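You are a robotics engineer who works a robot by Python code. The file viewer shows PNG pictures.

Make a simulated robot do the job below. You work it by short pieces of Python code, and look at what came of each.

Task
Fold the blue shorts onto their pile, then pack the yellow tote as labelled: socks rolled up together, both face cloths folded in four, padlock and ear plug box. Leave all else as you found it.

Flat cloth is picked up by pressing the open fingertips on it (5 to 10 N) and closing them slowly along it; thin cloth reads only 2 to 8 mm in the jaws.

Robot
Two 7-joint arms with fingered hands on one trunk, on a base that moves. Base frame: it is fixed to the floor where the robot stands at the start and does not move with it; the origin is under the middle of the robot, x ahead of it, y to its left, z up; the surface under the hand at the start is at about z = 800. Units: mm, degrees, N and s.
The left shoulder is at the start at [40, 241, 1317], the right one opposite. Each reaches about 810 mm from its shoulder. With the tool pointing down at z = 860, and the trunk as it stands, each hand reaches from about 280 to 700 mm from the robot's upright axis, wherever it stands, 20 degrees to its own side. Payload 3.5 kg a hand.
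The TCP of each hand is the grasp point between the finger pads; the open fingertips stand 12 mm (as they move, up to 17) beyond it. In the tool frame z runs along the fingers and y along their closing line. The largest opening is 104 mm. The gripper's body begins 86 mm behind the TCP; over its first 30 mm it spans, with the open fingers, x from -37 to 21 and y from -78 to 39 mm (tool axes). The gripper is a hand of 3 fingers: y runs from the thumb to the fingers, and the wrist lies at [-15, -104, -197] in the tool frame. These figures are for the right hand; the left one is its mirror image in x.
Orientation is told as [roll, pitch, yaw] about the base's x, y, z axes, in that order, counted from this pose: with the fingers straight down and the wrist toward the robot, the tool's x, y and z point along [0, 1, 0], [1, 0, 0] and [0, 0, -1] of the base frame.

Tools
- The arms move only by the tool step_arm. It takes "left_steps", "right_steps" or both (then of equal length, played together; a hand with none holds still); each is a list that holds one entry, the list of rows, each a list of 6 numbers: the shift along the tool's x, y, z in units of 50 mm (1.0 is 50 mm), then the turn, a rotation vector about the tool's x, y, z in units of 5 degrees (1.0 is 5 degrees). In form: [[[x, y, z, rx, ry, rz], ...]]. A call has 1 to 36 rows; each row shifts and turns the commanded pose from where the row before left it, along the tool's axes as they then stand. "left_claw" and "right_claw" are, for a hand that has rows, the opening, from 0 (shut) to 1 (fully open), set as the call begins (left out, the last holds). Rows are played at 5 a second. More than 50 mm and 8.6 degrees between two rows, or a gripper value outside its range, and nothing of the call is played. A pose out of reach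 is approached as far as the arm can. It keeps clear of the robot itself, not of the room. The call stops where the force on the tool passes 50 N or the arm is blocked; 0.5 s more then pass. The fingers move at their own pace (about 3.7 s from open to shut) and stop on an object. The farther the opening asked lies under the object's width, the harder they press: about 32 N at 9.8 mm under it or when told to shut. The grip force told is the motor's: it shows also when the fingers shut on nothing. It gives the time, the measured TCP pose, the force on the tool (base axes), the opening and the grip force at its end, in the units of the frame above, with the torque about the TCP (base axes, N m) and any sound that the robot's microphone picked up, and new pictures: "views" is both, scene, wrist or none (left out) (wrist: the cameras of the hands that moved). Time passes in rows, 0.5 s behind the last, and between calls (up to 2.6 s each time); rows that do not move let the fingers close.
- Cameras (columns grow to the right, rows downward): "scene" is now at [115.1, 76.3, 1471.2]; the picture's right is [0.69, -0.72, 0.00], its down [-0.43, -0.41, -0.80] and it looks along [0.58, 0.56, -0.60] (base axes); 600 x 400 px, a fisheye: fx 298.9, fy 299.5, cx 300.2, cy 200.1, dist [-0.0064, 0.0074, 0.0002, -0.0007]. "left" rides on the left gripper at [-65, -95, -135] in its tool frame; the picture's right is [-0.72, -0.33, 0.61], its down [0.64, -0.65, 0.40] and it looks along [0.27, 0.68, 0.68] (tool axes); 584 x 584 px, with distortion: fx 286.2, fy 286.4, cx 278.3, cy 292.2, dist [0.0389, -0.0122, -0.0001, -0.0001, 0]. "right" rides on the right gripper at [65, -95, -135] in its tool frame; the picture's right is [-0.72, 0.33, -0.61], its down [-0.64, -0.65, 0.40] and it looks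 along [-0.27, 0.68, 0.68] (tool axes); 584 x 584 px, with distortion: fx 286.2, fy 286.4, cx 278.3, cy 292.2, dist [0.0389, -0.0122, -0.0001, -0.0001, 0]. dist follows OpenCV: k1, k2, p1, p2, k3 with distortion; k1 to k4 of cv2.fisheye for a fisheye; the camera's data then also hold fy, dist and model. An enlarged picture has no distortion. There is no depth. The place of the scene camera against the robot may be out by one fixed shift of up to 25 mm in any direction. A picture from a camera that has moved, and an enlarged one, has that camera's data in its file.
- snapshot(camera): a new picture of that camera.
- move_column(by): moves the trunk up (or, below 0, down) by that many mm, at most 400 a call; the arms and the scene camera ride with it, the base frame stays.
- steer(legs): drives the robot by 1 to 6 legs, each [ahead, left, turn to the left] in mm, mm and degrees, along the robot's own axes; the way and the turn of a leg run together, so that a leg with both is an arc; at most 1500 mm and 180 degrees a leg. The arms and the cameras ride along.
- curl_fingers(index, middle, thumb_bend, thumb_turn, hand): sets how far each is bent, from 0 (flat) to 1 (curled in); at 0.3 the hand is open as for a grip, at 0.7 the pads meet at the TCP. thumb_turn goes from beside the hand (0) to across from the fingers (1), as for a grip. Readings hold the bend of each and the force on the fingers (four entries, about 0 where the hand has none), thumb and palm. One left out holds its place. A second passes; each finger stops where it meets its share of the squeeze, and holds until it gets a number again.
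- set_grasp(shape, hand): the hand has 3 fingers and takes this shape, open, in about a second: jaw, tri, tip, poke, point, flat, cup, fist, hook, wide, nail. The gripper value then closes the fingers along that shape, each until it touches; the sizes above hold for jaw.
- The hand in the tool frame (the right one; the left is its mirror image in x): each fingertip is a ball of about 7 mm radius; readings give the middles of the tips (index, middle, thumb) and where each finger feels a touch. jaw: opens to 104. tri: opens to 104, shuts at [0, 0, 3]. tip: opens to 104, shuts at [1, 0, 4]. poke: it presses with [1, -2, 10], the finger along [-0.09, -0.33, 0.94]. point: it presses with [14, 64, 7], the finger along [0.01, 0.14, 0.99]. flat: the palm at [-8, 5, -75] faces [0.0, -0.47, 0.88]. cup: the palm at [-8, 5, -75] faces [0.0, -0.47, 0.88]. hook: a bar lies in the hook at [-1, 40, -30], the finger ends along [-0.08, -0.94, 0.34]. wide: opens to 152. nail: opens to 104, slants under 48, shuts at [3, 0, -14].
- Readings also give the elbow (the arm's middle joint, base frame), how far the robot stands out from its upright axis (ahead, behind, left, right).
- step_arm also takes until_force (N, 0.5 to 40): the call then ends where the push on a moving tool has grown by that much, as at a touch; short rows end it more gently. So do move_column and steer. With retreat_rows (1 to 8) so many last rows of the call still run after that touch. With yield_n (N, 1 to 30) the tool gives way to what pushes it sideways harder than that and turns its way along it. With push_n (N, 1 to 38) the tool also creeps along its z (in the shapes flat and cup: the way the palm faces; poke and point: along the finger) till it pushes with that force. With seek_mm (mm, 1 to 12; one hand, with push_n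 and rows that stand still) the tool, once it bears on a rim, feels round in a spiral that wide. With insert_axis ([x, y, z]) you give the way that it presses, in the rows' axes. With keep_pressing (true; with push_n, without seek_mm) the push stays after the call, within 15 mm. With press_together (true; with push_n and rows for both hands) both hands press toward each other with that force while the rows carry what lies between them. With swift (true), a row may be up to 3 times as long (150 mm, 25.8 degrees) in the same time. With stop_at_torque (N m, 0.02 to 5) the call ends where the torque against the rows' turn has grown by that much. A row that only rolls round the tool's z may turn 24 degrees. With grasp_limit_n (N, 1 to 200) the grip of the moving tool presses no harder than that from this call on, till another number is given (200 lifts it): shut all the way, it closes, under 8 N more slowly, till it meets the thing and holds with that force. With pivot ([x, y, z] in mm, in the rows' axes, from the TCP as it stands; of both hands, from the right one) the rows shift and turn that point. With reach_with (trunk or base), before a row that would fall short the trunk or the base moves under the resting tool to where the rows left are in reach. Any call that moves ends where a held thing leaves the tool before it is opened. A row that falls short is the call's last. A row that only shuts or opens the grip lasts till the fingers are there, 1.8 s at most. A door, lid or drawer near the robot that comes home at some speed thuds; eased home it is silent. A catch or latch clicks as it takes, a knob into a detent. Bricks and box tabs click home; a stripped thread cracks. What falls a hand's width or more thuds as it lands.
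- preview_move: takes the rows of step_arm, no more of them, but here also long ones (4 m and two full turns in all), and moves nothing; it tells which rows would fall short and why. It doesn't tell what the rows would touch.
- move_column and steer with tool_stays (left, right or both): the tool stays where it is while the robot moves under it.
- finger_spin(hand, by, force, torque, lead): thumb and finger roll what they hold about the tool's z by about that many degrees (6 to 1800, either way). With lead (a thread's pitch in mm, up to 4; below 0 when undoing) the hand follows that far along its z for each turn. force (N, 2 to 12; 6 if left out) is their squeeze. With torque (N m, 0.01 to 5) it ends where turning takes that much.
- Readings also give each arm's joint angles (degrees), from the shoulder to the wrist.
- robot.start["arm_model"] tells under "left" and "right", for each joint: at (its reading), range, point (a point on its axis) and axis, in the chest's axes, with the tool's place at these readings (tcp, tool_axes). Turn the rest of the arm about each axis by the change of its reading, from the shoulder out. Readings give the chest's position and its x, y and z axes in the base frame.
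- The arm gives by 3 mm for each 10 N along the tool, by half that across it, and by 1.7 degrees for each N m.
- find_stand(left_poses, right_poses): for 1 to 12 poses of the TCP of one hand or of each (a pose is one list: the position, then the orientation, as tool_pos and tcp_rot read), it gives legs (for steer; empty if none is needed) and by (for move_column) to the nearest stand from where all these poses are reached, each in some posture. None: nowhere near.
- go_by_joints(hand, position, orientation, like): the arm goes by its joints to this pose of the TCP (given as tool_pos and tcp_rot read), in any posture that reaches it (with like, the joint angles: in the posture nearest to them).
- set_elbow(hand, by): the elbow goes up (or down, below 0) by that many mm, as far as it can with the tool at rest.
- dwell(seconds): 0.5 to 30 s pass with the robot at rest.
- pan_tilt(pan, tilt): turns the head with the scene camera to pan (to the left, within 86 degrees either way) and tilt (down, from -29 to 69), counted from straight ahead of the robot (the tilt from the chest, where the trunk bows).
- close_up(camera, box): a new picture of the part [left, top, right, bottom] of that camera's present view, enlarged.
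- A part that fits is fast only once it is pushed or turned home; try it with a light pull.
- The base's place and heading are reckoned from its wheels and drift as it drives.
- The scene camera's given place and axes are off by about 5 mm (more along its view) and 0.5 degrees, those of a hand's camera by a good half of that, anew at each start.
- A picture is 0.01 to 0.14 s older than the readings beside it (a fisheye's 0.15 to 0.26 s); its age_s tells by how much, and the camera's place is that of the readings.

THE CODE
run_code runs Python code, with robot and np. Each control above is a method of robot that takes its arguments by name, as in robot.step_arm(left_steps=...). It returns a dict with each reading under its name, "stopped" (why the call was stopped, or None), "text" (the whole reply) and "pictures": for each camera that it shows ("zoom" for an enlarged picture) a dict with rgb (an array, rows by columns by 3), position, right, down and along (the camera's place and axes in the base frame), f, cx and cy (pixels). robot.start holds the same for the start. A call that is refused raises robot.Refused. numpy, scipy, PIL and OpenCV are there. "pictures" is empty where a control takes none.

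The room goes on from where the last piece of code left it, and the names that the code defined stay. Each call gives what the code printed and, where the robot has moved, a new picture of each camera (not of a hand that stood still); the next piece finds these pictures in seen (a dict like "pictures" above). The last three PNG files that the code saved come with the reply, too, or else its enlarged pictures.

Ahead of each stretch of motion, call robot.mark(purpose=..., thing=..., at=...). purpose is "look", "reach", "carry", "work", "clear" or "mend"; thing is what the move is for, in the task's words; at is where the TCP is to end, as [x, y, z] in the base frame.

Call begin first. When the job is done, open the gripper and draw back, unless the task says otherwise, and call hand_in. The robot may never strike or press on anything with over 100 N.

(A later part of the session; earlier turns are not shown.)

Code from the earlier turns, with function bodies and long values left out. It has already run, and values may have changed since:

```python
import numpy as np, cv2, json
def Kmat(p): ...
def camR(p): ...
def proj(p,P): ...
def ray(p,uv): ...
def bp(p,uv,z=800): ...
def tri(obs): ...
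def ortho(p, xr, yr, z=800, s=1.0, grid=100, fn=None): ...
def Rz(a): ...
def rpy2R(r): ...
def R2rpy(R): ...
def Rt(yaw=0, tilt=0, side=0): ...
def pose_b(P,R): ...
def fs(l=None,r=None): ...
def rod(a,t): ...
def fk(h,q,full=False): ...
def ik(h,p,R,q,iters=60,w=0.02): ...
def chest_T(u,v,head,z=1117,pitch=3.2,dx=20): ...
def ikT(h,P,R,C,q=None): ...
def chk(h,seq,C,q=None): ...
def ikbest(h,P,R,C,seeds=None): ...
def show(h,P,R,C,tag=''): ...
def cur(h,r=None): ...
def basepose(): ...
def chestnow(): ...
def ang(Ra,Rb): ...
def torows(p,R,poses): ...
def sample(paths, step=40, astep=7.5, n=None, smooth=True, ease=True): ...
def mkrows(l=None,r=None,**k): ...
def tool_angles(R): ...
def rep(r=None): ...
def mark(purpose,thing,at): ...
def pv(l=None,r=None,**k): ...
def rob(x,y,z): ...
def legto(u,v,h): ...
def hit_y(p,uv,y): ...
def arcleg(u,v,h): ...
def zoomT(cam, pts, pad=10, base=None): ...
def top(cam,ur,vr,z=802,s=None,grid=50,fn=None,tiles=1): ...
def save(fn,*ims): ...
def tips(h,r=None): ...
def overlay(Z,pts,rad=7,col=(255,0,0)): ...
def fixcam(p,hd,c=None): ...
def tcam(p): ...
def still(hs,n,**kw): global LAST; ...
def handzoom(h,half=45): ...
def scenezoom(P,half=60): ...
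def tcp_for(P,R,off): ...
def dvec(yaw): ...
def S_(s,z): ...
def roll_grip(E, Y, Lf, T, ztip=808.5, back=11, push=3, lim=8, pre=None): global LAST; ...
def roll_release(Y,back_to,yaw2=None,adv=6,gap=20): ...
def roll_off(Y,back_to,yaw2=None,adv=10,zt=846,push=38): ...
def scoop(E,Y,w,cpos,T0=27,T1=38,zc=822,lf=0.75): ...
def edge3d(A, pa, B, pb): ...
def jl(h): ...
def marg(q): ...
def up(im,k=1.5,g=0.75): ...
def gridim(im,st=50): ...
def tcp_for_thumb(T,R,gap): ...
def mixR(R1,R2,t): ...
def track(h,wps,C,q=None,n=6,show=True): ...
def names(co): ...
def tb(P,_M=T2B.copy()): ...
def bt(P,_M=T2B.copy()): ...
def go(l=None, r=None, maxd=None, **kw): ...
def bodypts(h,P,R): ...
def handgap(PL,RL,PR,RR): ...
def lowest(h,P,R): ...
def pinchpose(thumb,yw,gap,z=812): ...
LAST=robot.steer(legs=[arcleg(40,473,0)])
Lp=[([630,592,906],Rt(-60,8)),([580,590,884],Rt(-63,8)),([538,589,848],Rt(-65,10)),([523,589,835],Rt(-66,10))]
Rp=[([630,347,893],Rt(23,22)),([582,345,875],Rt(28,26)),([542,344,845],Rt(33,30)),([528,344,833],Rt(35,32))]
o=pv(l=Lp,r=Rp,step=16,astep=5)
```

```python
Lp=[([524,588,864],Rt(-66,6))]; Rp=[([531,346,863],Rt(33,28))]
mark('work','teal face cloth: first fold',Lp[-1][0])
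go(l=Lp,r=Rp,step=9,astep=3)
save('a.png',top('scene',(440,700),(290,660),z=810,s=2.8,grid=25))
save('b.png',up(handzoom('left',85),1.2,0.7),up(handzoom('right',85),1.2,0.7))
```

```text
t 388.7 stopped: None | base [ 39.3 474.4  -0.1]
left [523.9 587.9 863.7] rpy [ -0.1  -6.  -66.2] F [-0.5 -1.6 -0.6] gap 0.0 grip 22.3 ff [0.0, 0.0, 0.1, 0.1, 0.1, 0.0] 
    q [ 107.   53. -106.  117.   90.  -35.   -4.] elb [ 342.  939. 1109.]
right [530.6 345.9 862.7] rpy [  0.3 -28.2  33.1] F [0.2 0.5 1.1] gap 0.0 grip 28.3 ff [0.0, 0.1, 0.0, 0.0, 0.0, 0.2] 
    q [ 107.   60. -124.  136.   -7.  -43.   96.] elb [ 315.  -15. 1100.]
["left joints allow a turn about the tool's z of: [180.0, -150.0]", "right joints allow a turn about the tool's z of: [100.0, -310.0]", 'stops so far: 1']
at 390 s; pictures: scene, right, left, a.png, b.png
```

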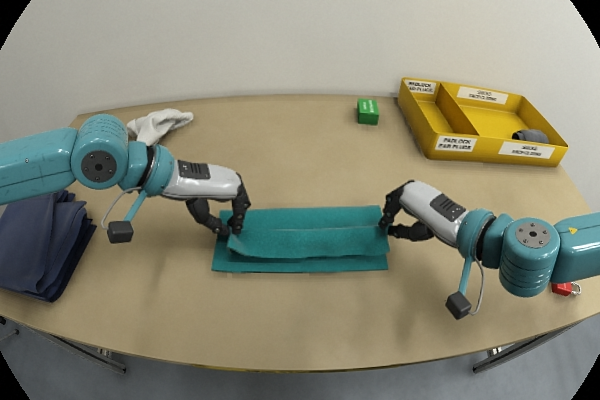

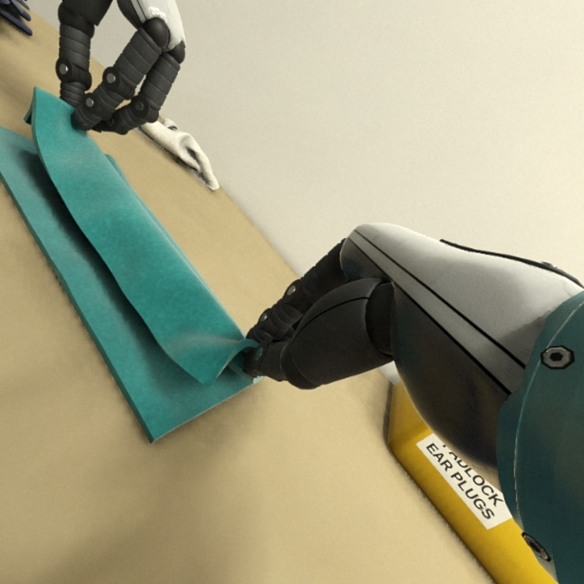

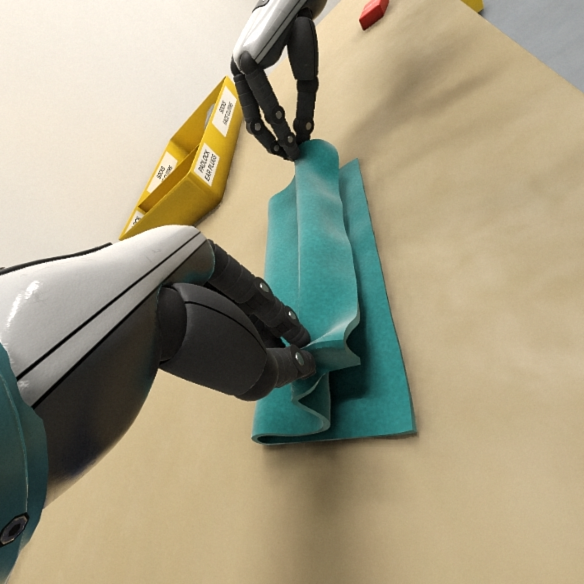

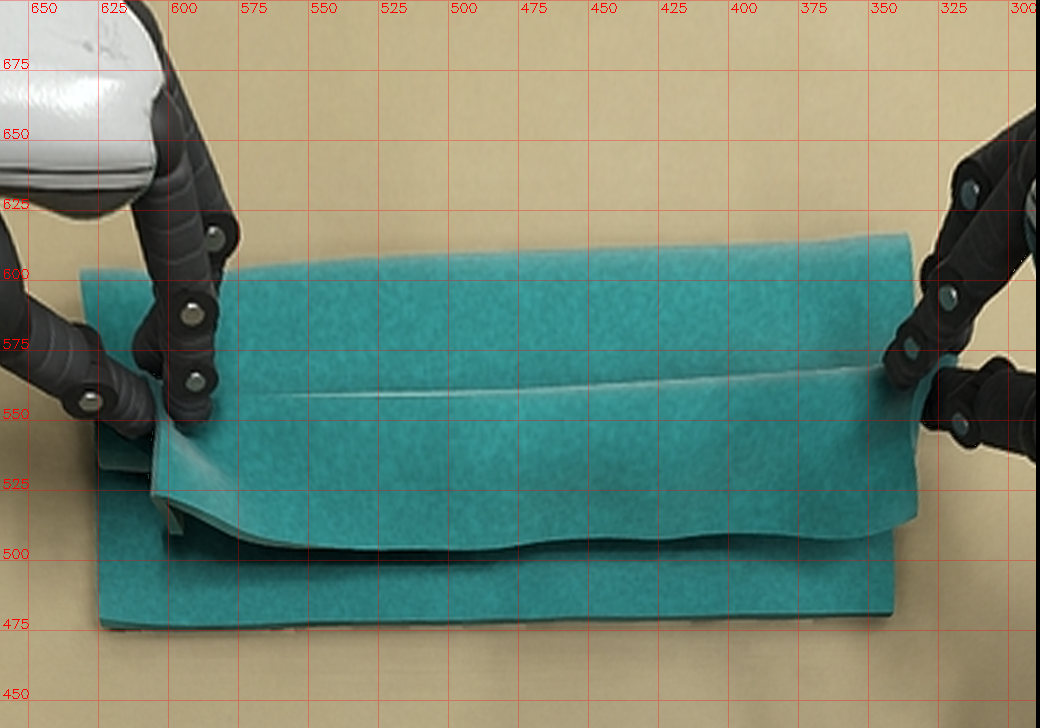

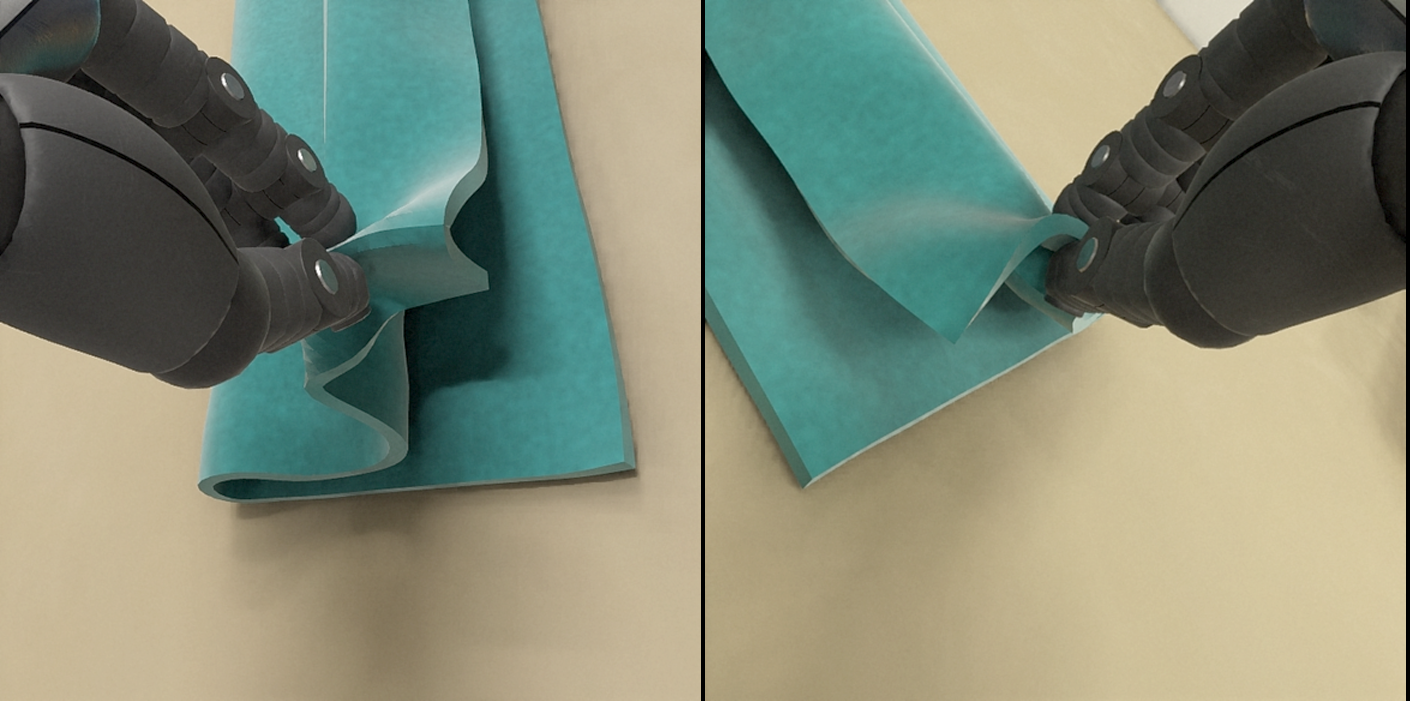

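```python
Zl=zoomT('left',[[470,630,800],[615,630,800],[490,590,880],[615,590,860]],pad=0)
Zr=zoomT('right',[[470,340,800],[625,340,800],[490,350,880],[625,350,860]],pad=0)
save('a.png',up(gridim(Zl['rgb']),1.5,0.6),up(gridim(Zr['rgb']),1.5,0.6))
print(Zl['position'],Zr['position'])
```

```text
[421.1 661.3 987.4] [372.  319.5 938.3]
at 393 s; pictures: a.png
```

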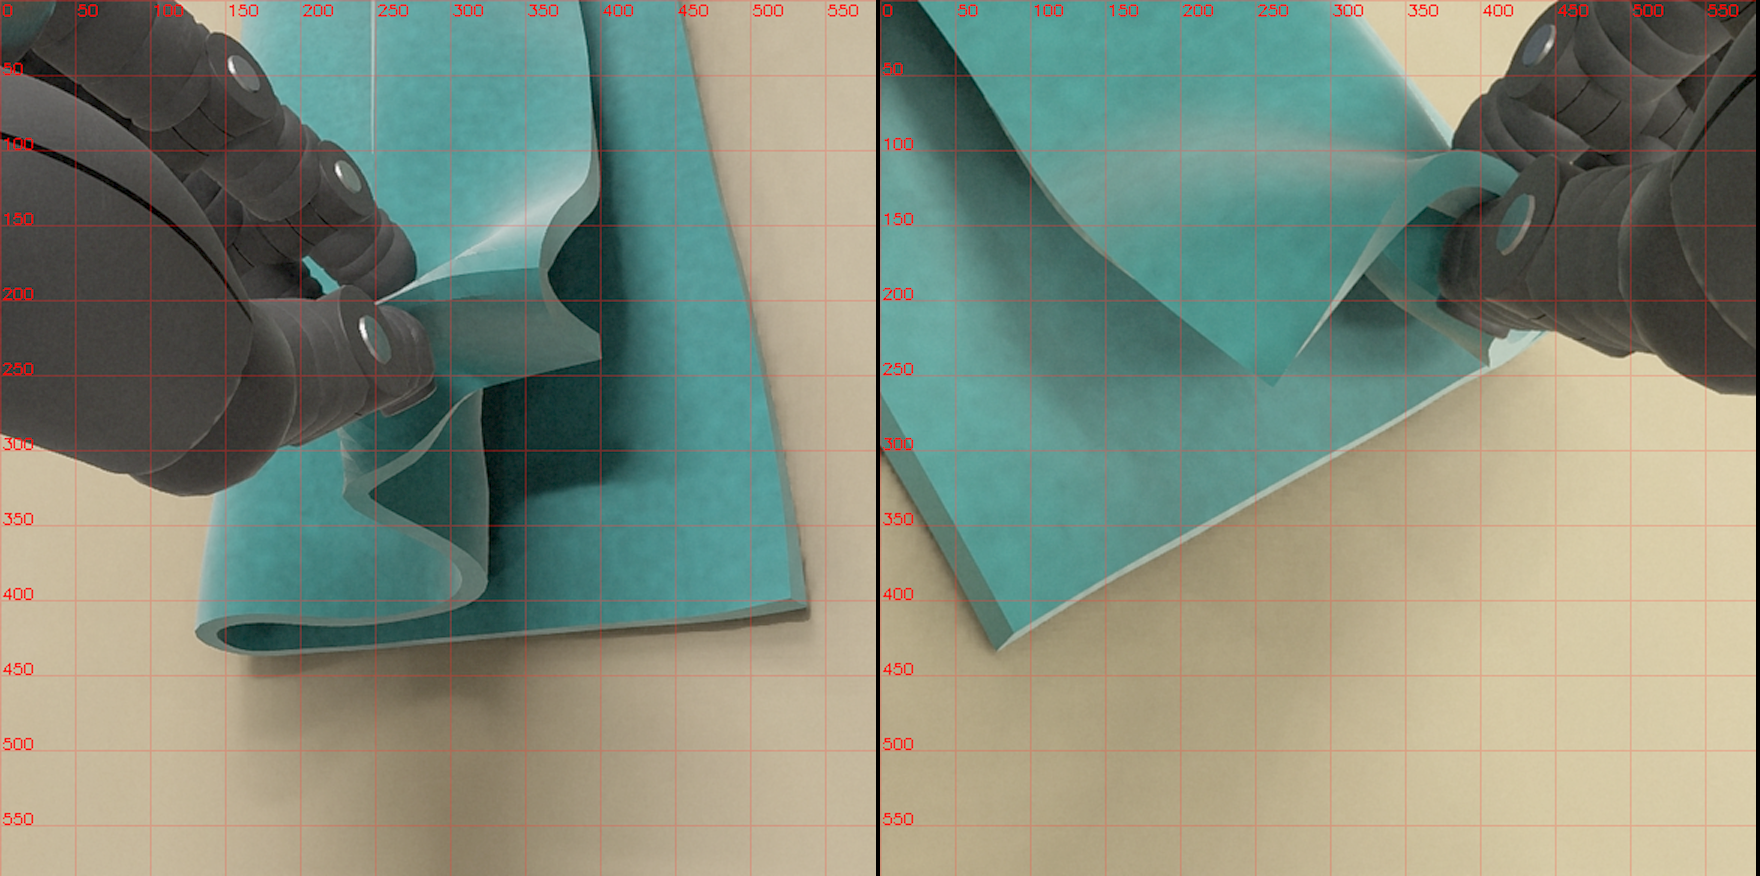

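```python
def bpv(cam,px,v):
    d_=ray(cam,px)[0]; o_=np.array(cam['position'],float); return o_+d_*(v-o_[1])/d_[1]
print('corner',bp(Zl,(537,405),802),'fold bottom',bp(Zl,(170,437),800),'mid',bp(Zl,(350,423),800))
for px in [(130,422),(180,411),(260,405),(324,385),(300,350),(230,328)]: print(px,bpv(Zl,px,625.5))
Zs=zoomT('scene',[[470,560,800],[620,650,800],[470,650,800],[620,560,860]],pad=0)
Zs2=zoomT('scene',[[470,320,800],[630,400,800],[470,400,800],[630,320,860]],pad=0)
save('a.png',up(gridim(Zs['rgb']),1.4,0.6),up(gridim(Zs2['rgb']),1.4,0.6))
```

```text
corner [[478.2 626.6 802. ]] fold bottom [[592.7 627.6 800. ]] mid [[527.9 627.2 800. ]]
(130, 422) [595.7 625.5 815.4]
(180, 411) [568.  625.5 823.6]
(260, 405) [541.6 625.5 821.9]
(324, 385) [513.7 625.5 835.5]
(300, 350) [501.3 625.5 864.1]
(230, 328) [503.9 625.5 882.9]
at 395 s; pictures: a.png
```

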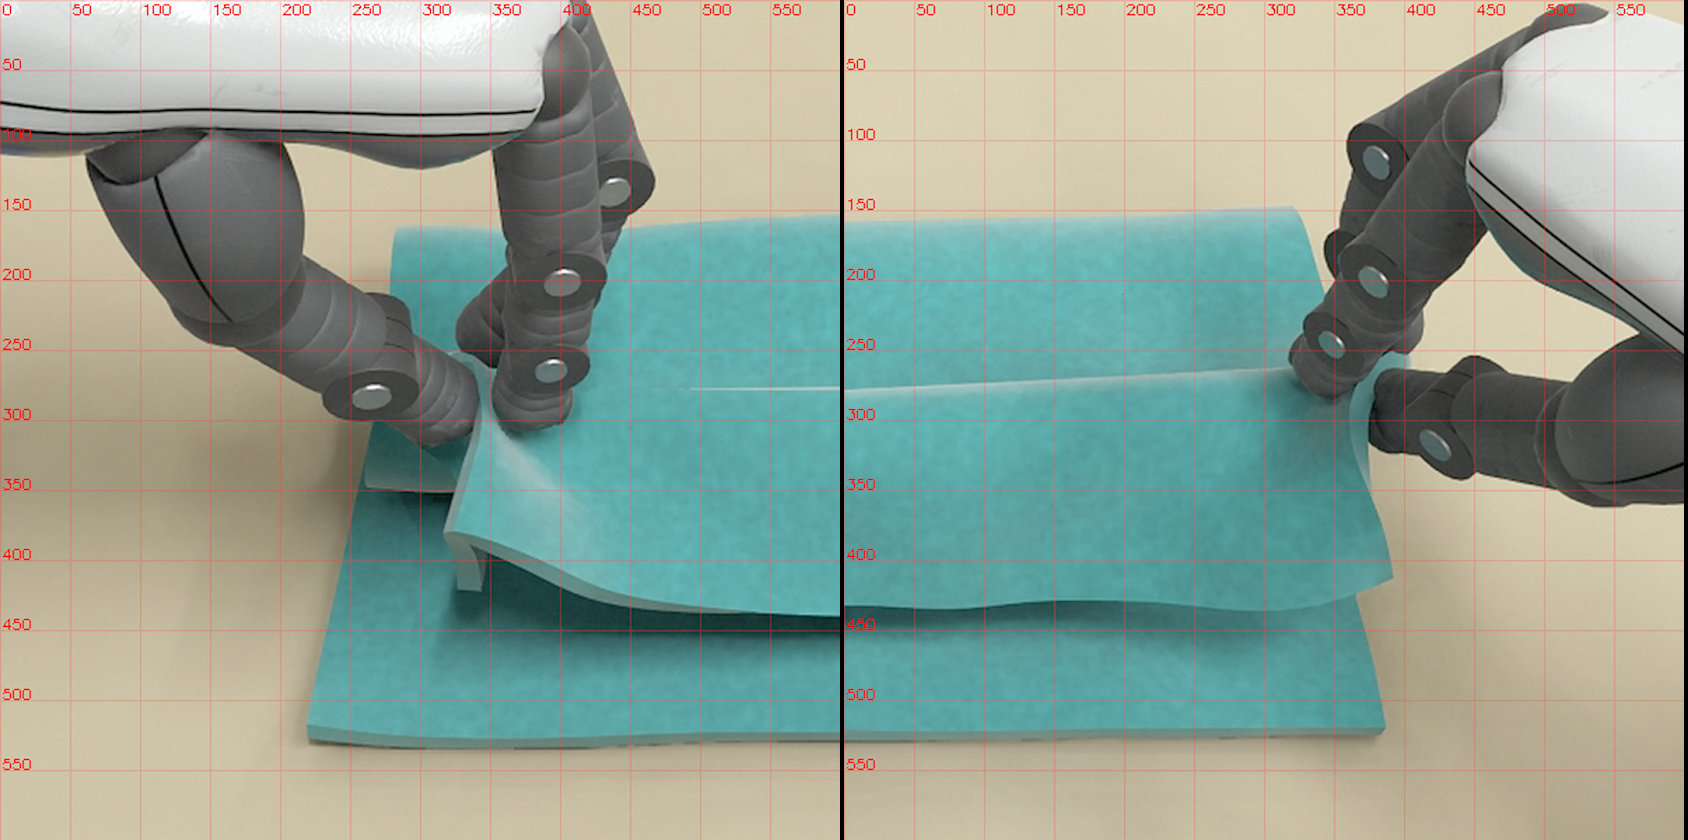

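```python
pl_=[(590,895),(678,893),(665,868),(632,900),(585,898),(541,873)]
pr_=[(590,888),(673,885),(662,866),(630,888),(590,884),(552,866)]
Lp=[([u_,589,z_],Rt(-64,6)) for u_,z_ in pl_]
Rp=[([u_,346,z_],Rt(y_,t_)) for (u_,z_),(y_,t_) in zip(pr_,[(28,24),(24,20),(24,20),(26,22),(29,25),(32,28)])]
o=pv(l=Lp,r=Rp,step=17,astep=5)
if 'short' not in o['text']:
    mark('work','teal face cloth: first fold',Lp[-1][0])
    go(l=Lp,r=Rp,step=17,astep=5)
    save('a.png',top('scene',(440,700),(290,660),z=810,s=2.8,grid=25))
    Zl=zoomT('left',[[470,630,800],[625,630,800],[490,590,890],[625,590,860]],pad=0)
    save('b.png',up(gridim(Zl['rgb']),1.2,0.7),up(handzoom('right',85),1.2,0.7))
```

```text
23 rows: every row is in reach
left fingertips at the last pose, as now bent (base frame): [[270.0, 744.0, 869.0], [279.0, 758.0, 869.0], [262.0, 758.0, 869.0]]
right fingertips at the last pose, as now bent (base frame): [[372.0, 539.0, 864.0], [386.0, 531.0, 864.0], [371.0, 527.0, 858.0]]
t 400.4 stopped: None | base [ 39.3 474.4  -0.1]
left [541.2 589.1 872.9] rpy [ -0.1  -6.  -64.2] F [ 0.2 -2.  -0.3] gap 0.0 grip 21.8 ff [0.1, 0.0, 0.1, 0.0, 0.1, 0.0] 
    q [ 108.   52. -104.  114.   91.  -36.   -4.] elb [ 346.  935. 1111.]
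right [552.3 345.9 865.9] rpy [  0.1 -28.2  31.6] F [0.8 0.8 1.7] gap 0.0 grip 27.3 ff [0.0, 0.0, 0.0, 0.0, 0.0, 0.0] 
    q [ 109.   57. -123.  133.   -5.  -43.   97.] elb [ 325.   -8. 1105.]
["left joints allow a turn about the tool's z of: [170.0, -160.0]", "right joints allow a turn about the tool's z of: [110.0, -310.0]", 'stops so far: 1']
at 402 s; pictures: scene, right, left, a.png, b.png
```

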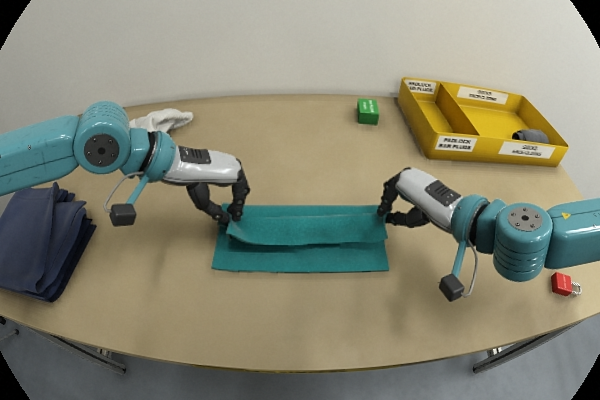

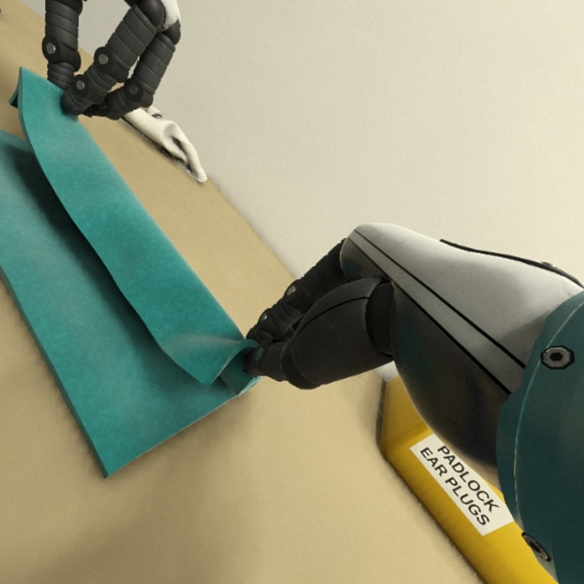

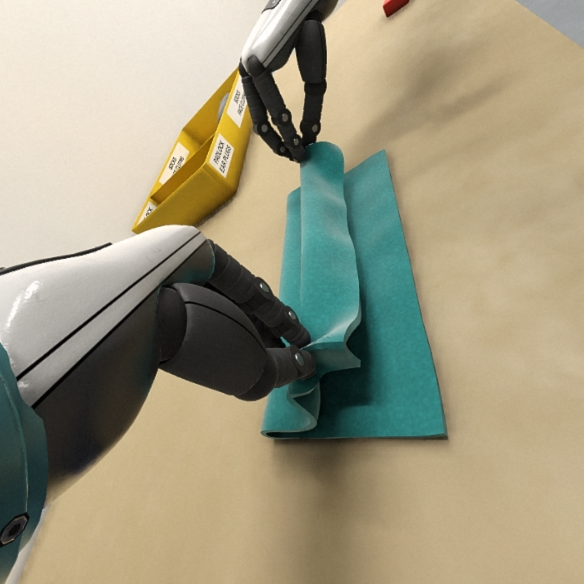

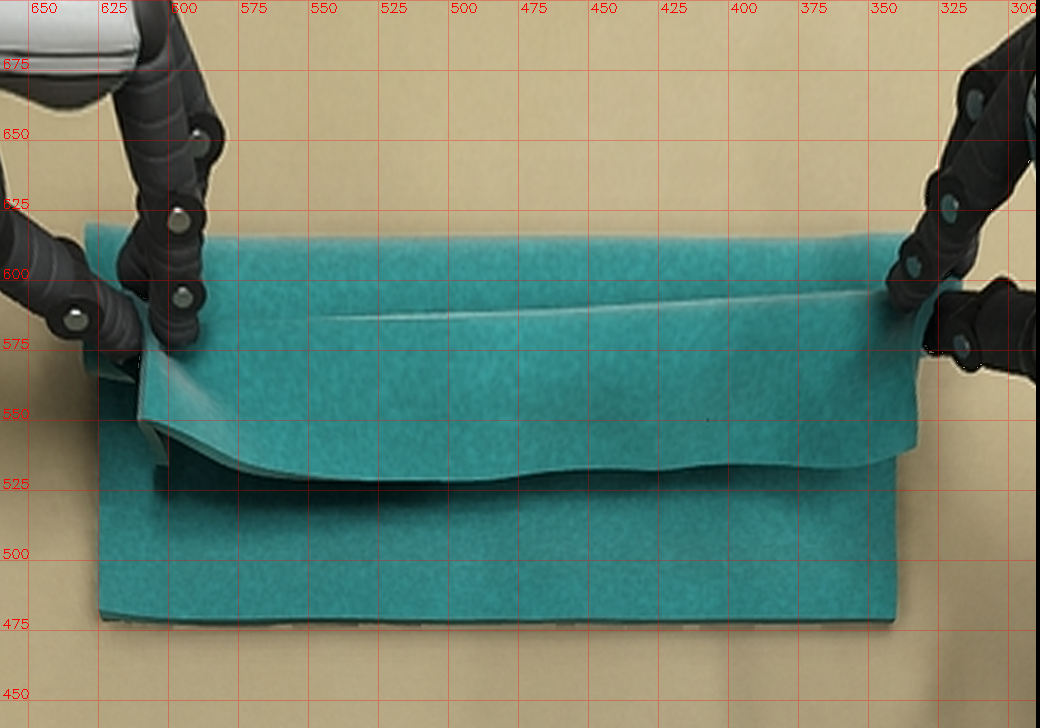

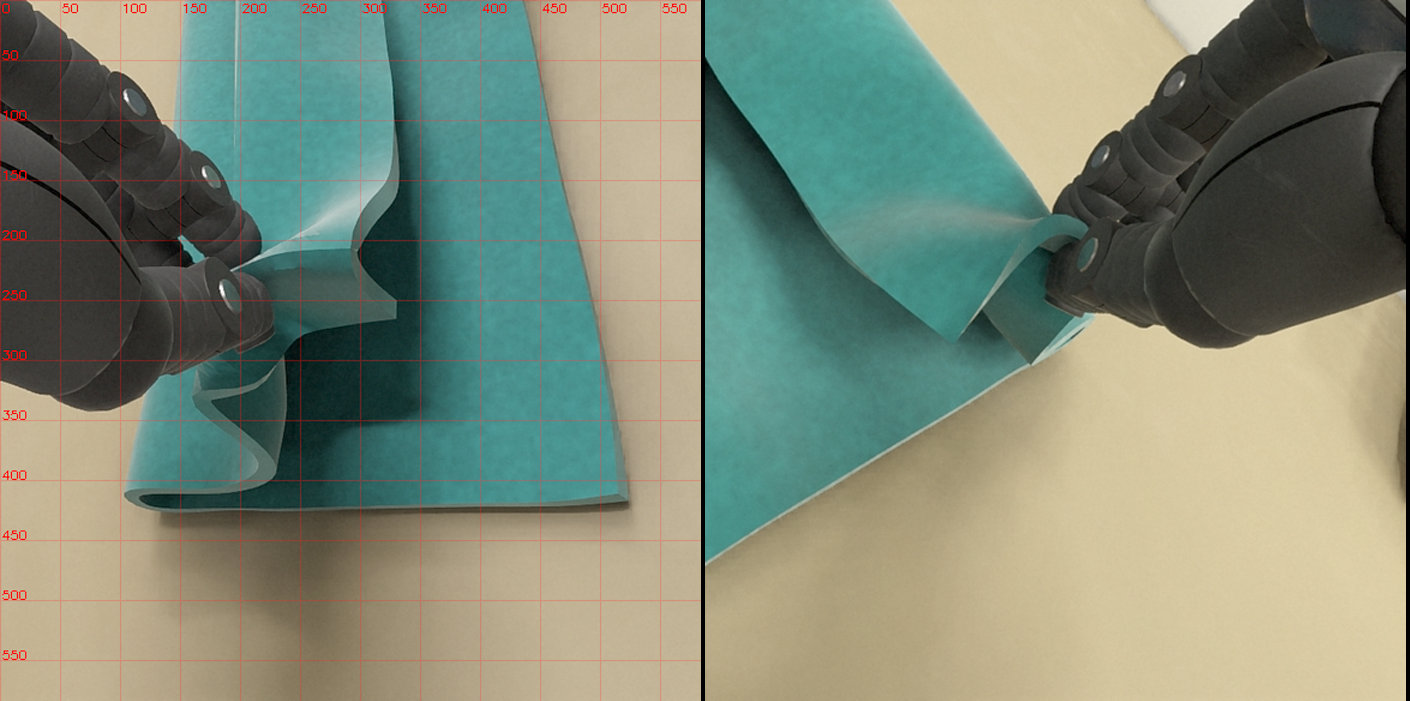

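```python
Lp=[([u_,589,z_],Rt(-66,6)) for u_,z_ in [(515,859),(506,842),(507,826)]]
Rp=[([u_,345,z_],Rt(33,28)) for u_,z_ in [(527,856),(517,841),(518,826)]]
o=pv(l=Lp,r=Rp,step=10,astep=5)
if 'short' not in o['text']:
    mark('work','teal face cloth: first fold',Lp[-1][0])
    go(l=Lp,r=Rp,step=10,astep=5)
    save('a.png',top('scene',(440,700),(290,660),z=810,s=2.8,grid=25))
    save('b.png',up(handzoom('left',85),1.2,0.7),up(handzoom('right',85),1.2,0.7))
```

```text
8 rows: every row is in reach
left fingertips at the last pose, as now bent (base frame): [[238.0, 731.0, 822.0], [248.0, 745.0, 822.0], [231.0, 746.0, 822.0]]
right fingertips at the last pose, as now bent (base frame): [[341.0, 525.0, 824.0], [355.0, 517.0, 824.0], [340.0, 512.0, 818.0]]
t 406.6 stopped: None | base [ 39.3 474.4  -0.1]
left [507.4 588.7 827.2] rpy [  0.   -6.  -65.9] F [-0.7 -2.1  2.3] gap 0.0 grip 21.9 ff [0.0, 0.1, 0.0, 0.0, 0.1, 0.1] 
    q [ 103.   54. -109.  120.   80.  -31.    1.] elb [ 339.  942. 1094.]
right [517.6 344.9 826.7] rpy [ -0.2 -28.1  33.3] F [0.  1.4 2.4] gap 0.0 grip 28.5 ff [0.0, 0.0, 0.0, 0.1, 0.0, 0.0] 
    q [ 101.   59. -125.  135.  -17.  -46.  100.] elb [ 318.  -13. 1078.]
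["left joints allow a turn about the tool's z of: [0.0, 0.0]", "right joints allow a turn about the tool's z of: [100.0, -300.0]", 'stops so far: 1']
at 407 s; pictures: scene, right, left, a.png, b.png
```

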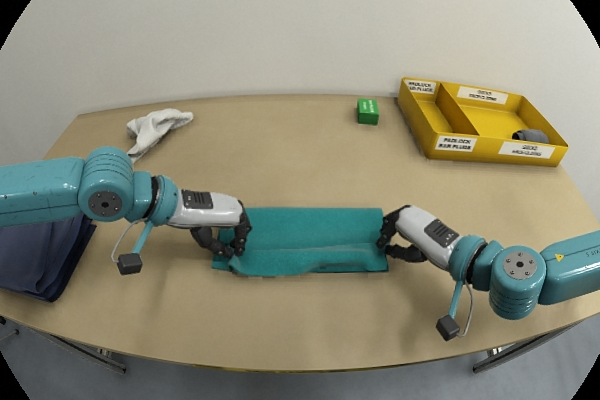

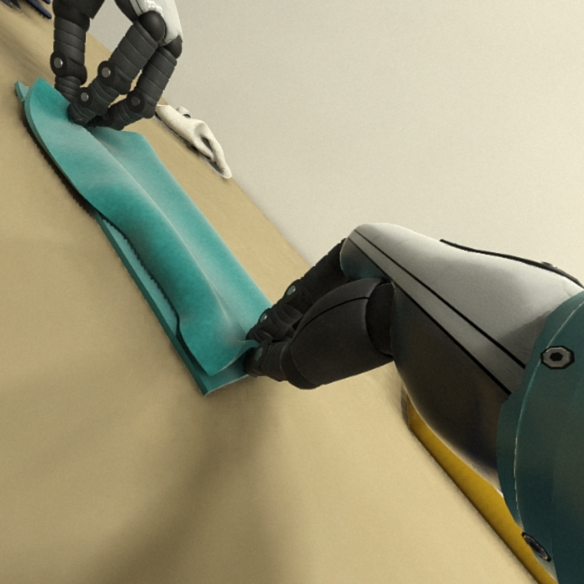

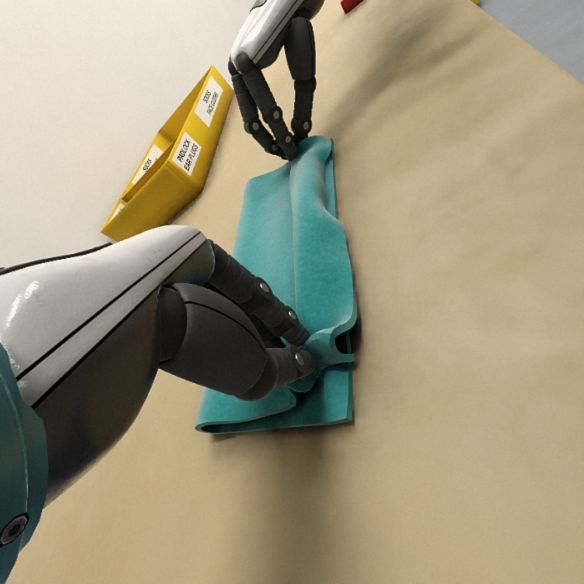

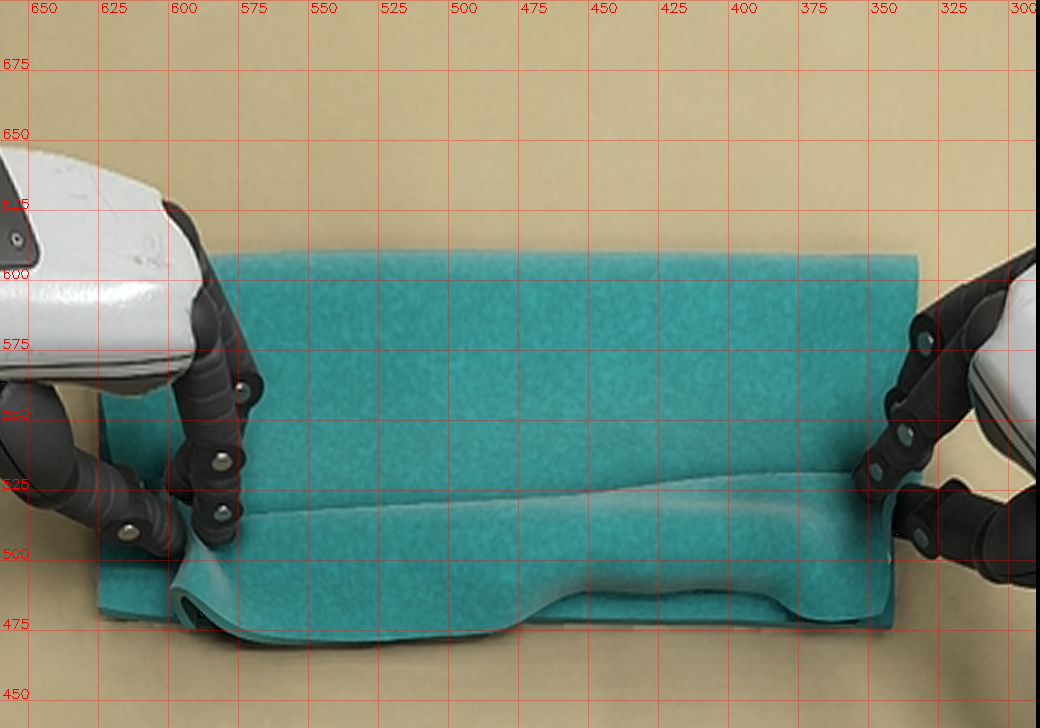

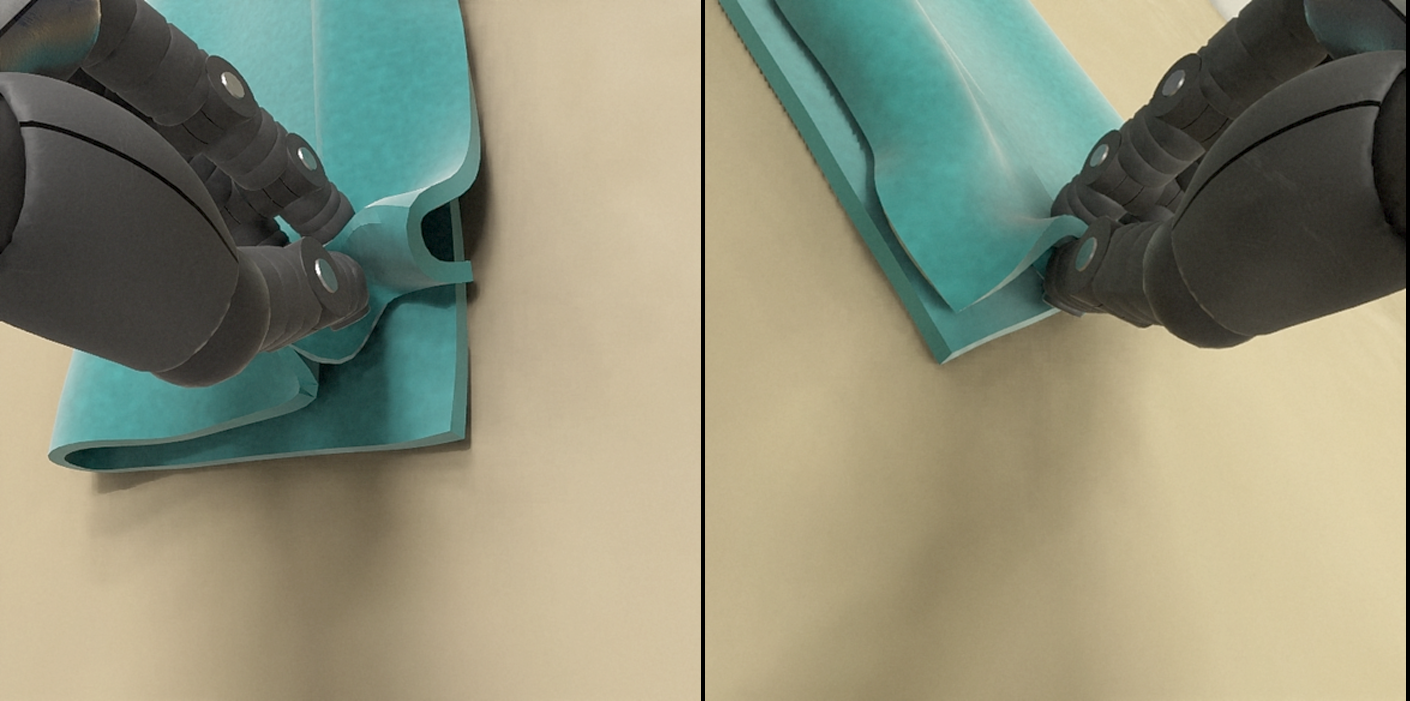

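```python
pl,Rl=cur('left'); pr,Rr=cur('right')
mark('clear','teal face cloth: first fold',pl+[-4,18,0])
go(l=[(pl+[-4,18,-3],Rt(-68,2))],r=[(pr+[-2,-16,5],None)],lc=0.34,rc=0.2,n=7,ease=False,quiet=True)
Lp=[([508,608,860],Rt(-70,0)),([540,560,925],Rt(-82,0))]
Rp=[([512,305,860],Rt(30,24)),([520,230,930],Rt(15,10))]
go(l=Lp,r=Rp,step=22,astep=5)
save('a.png',top('scene',(440,700),(290,660),z=812,s=2.8,grid=25))
```

```text
t 410.7 stopped: None | base [ 39.3 474.4  -0.1]
left [541.  559.8 924.7] rpy [ -0.3   0.2 -81.9] F [-0.2 -0.2 -0.1] gap 37.2 grip 0.1 ff [0.0, 0.0, 0.1, 0.0, 0.1, 0.0] 
    q [112.  42. -98. 103. 112. -53. -27.] elb [ 381.  893. 1135.]
right [520.  230.8 930.9] rpy [  0.  -10.2  15. ] F [-0.6  0.2  0.2] gap 21.1 grip 0.0 ff [0.1, 0.1, 0.1, 0.1, 0.0, 0.1] 
    q [ 131.   75. -119.  140.   52.  -55.   63.] elb [ 238.  -52. 1137.]
["left joints allow a turn about the tool's z of: [150.0, -210.0]", "right joints allow a turn about the tool's z of: [110.0, -220.0]", 'stops so far: 1']
at 411 s; pictures: scene, right, left, a.png
```

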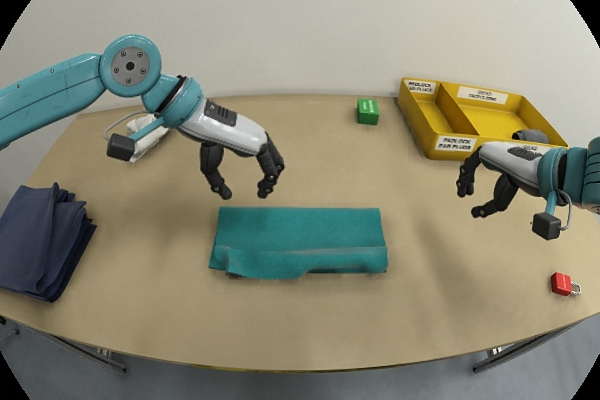

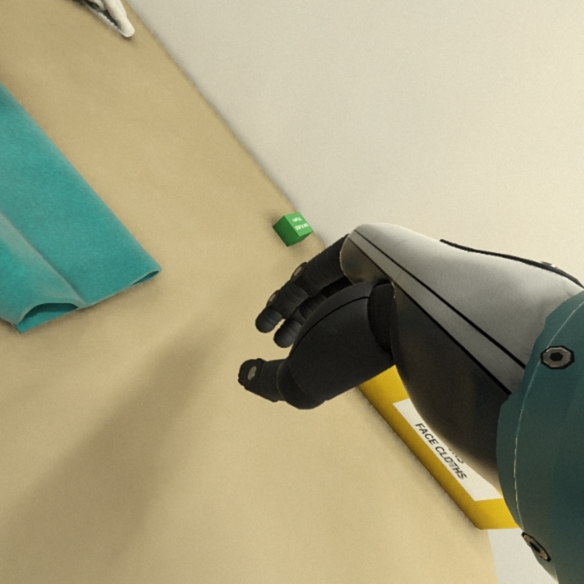

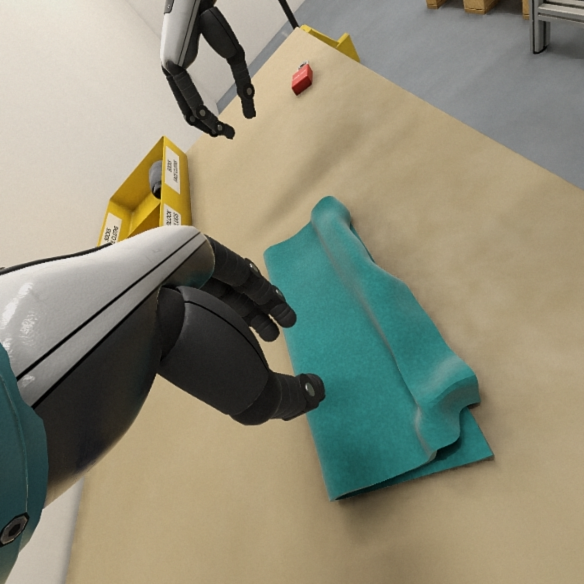

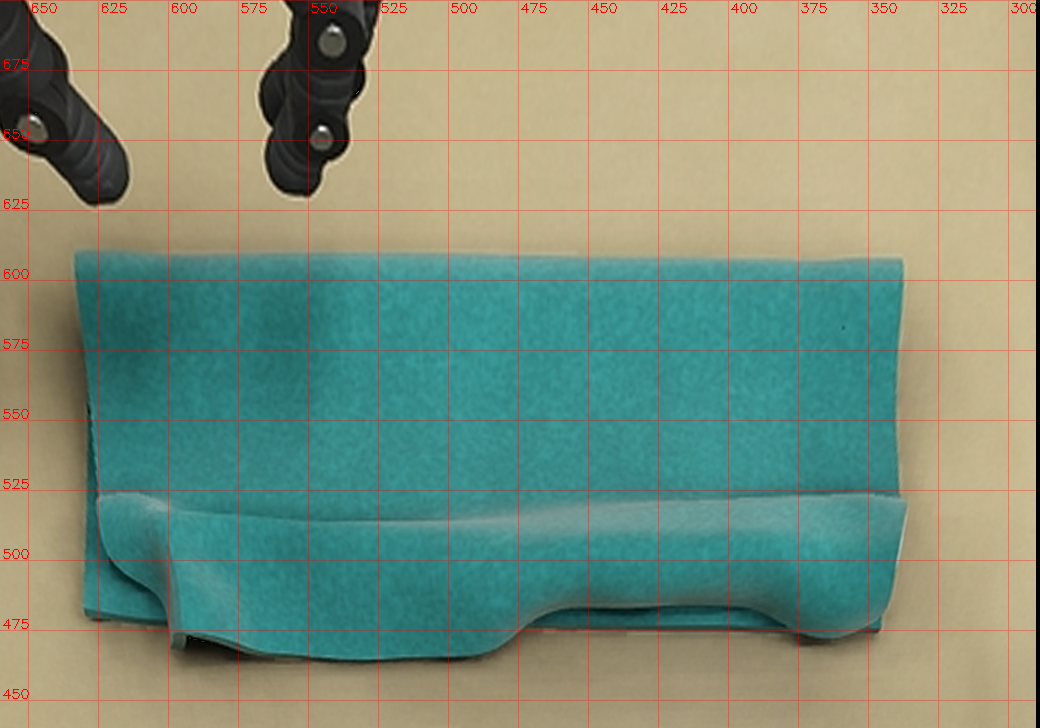

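```python
Pm=np.array([544,488,830.])
Lp=[(Pm+[0,8,35],Rt(-89)),(Pm,Rt(-90))]
o=pv(l=Lp,step=22)
if 'short' not in o['text']:
    mark('reach','middle of the teal face cloth',Pm-[0,0,10])
    go(l=Lp,lc=0.66,step=18,quiet=True)
    still(['left'],6,push_n=8); rep()
    mark('work','teal face cloth: second fold',Pm-[0,0,10])
    still(['left'],12,push_n=8,left_claw=0.0,grasp_limit_n=22); rep()
    print(LAST['left_fingertips'])
    save('a.png',up(handzoom('left',90),1.3,0.6),up(scenezoom(cur('left')[0]-[30,0,0],110),1.3,0.7))
```

```text
7 rows: every row is in reach
left fingertips at the last pose, as now bent (base frame): [[316.0, 636.0, 827.0], [331.0, 642.0, 826.0], [302.0, 684.0, 827.0]]
t 414.0 stopped: None | base [ 39.3 474.4  -0.1]
left [543.9 487.4 817.1] rpy [ -0.   -0.2 -89.9] F [-0.7  0.9  6.1] gap 66.7 grip 0.0 ff [0.1, 0.0, 0.0, 0.0, 0.0, 0.0] 
    q [ 100.   27. -102.   92.  108.  -44.  -36.] elb [ 420.  826. 1080.]
right [519.6 231.  930.8] rpy [  0.  -10.2  15. ] F [0.2 0.7 0.4] gap 21.1 grip 0.1 ff [0.0, 0.1, 0.0, 0.1, 0.0, 0.0] 
    q [ 131.   75. -119.  140.   52.  -55.   63.] elb [ 238.  -52. 1137.]
['left_mean force: [0.05, -0.19, 1.85]', 'right_mean force: [-0.02, 0.57, 0.35]', "left joints allow a turn about the tool's z of: [130.0, -20.0]", 'stops so far: 1']
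t 419.6 stopped: None | base [ 39.3 474.4  -0.1]
left [543.5 487.4 817. ] rpy [  0.   -0.1 -89.9] F [-0.6 -0.3  7.7] gap 1.9 grip 22.2 ff [0.0, 0.0, 0.0, 0.0, 0.1, 0.1] 
    q [ 100.   27. -102.   92.  108.  -44.  -36.] elb [ 420.  826. 1080.]
right [519.4 230.8 930.9] rpy [  0.  -10.2  15. ] F [0.2 0.5 0.6] gap 21.1 grip 0.0 ff [0.0, 0.0, 0.0, 0.0, 0.0, 0.1] 
    q [ 131.   75. -119.  140.   52.  -55.   63.] elb [ 238.  -52. 1137.]
['left_mean force: [-0.59, -0.28, 7.78]', 'right_mean force: [0.02, 0.54, 0.33]', "left joints allow a turn about the tool's z of: [130.0, -10.0]", 'stops so far: 1']
[[-6.6, 2.6, 4.0], [9.8, 4.9, 4.3], [1.3, -17.4, 2.7]]
at 420 s; pictures: scene, left, a.png
```

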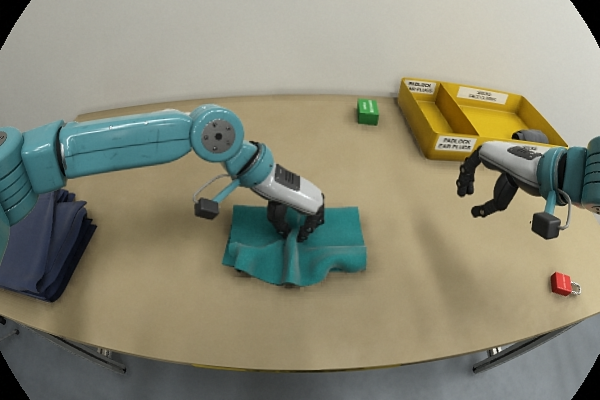

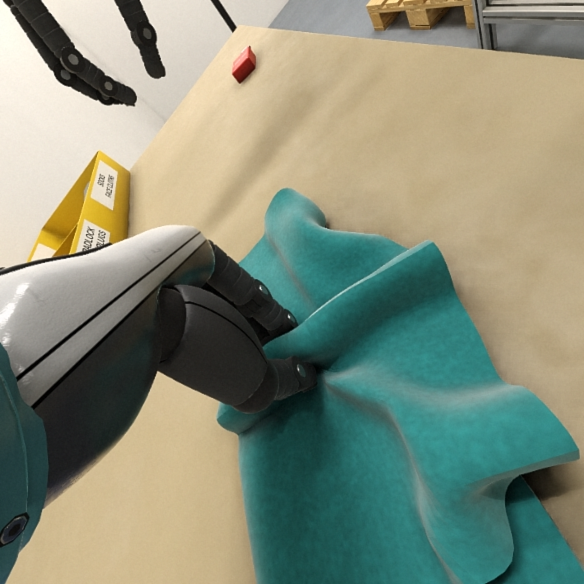

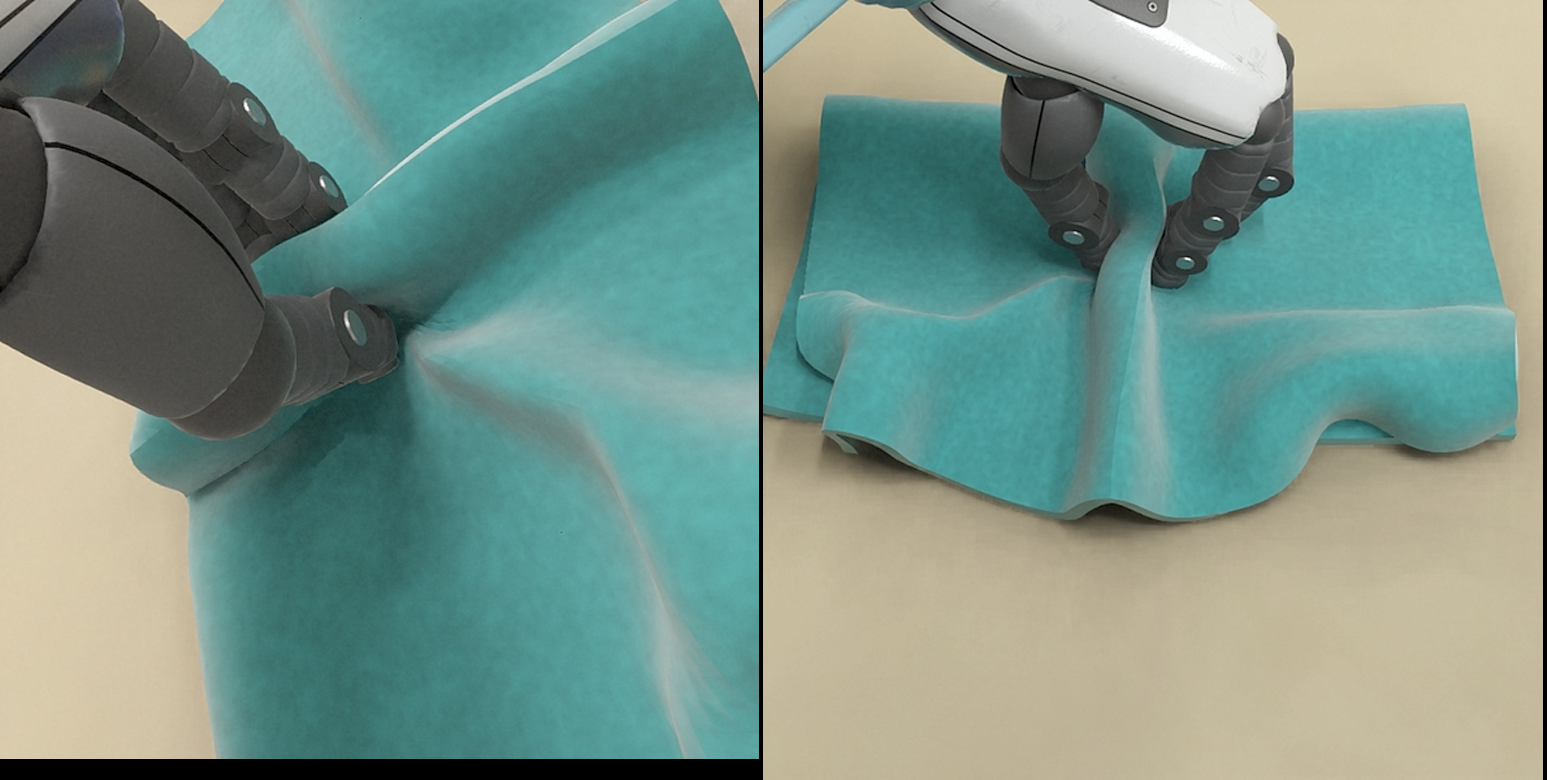

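```python
pl,Rl=cur('left')
mark('work','teal face cloth: second fold',pl+[0,0,165])
go(l=[(pl+[0,0,165],None)],step=18)
print(LAST['left_fingertips'])
save('a.png',up(handzoom('left',120),1.3,0.6),up(scenezoom(cur('left')[0]-[0,0,80],110),1.3,0.7))
```

```text
t 422.3 stopped: None | base [ 39.3 474.4  -0.1]
left [542.6 488.6 977.9] rpy [ -0.1   0.  -89.9] F [ 0.2 -0.1 -0.4] gap 1.7 grip 22.1 ff [0.1, 0.0, 0.1, 0.0, 0.1, 0.0] 
    q [115.  28. -93.  93. 118. -59. -30.] elb [ 412.  831. 1159.]
right [520.  230.8 930.5] rpy [  0.  -10.2  15. ] F [0.5 0.3 0.2] gap 21.1 grip 0.0 ff [0.0, 0.1, 0.1, 0.0, 0.0, 0.0] 
    q [ 131.   75. -119.  140.   52.  -55.   63.] elb [ 238.  -52. 1137.]
["left joints allow a turn about the tool's z of: [90.0, -220.0]", 'stops so far: 1']
[[-7.6, 3.0, 4.0], [9.8, 4.9, 4.3], [-0.8, -17.2, 3.2]]
at 423 s; pictures: scene, left, a.png
```

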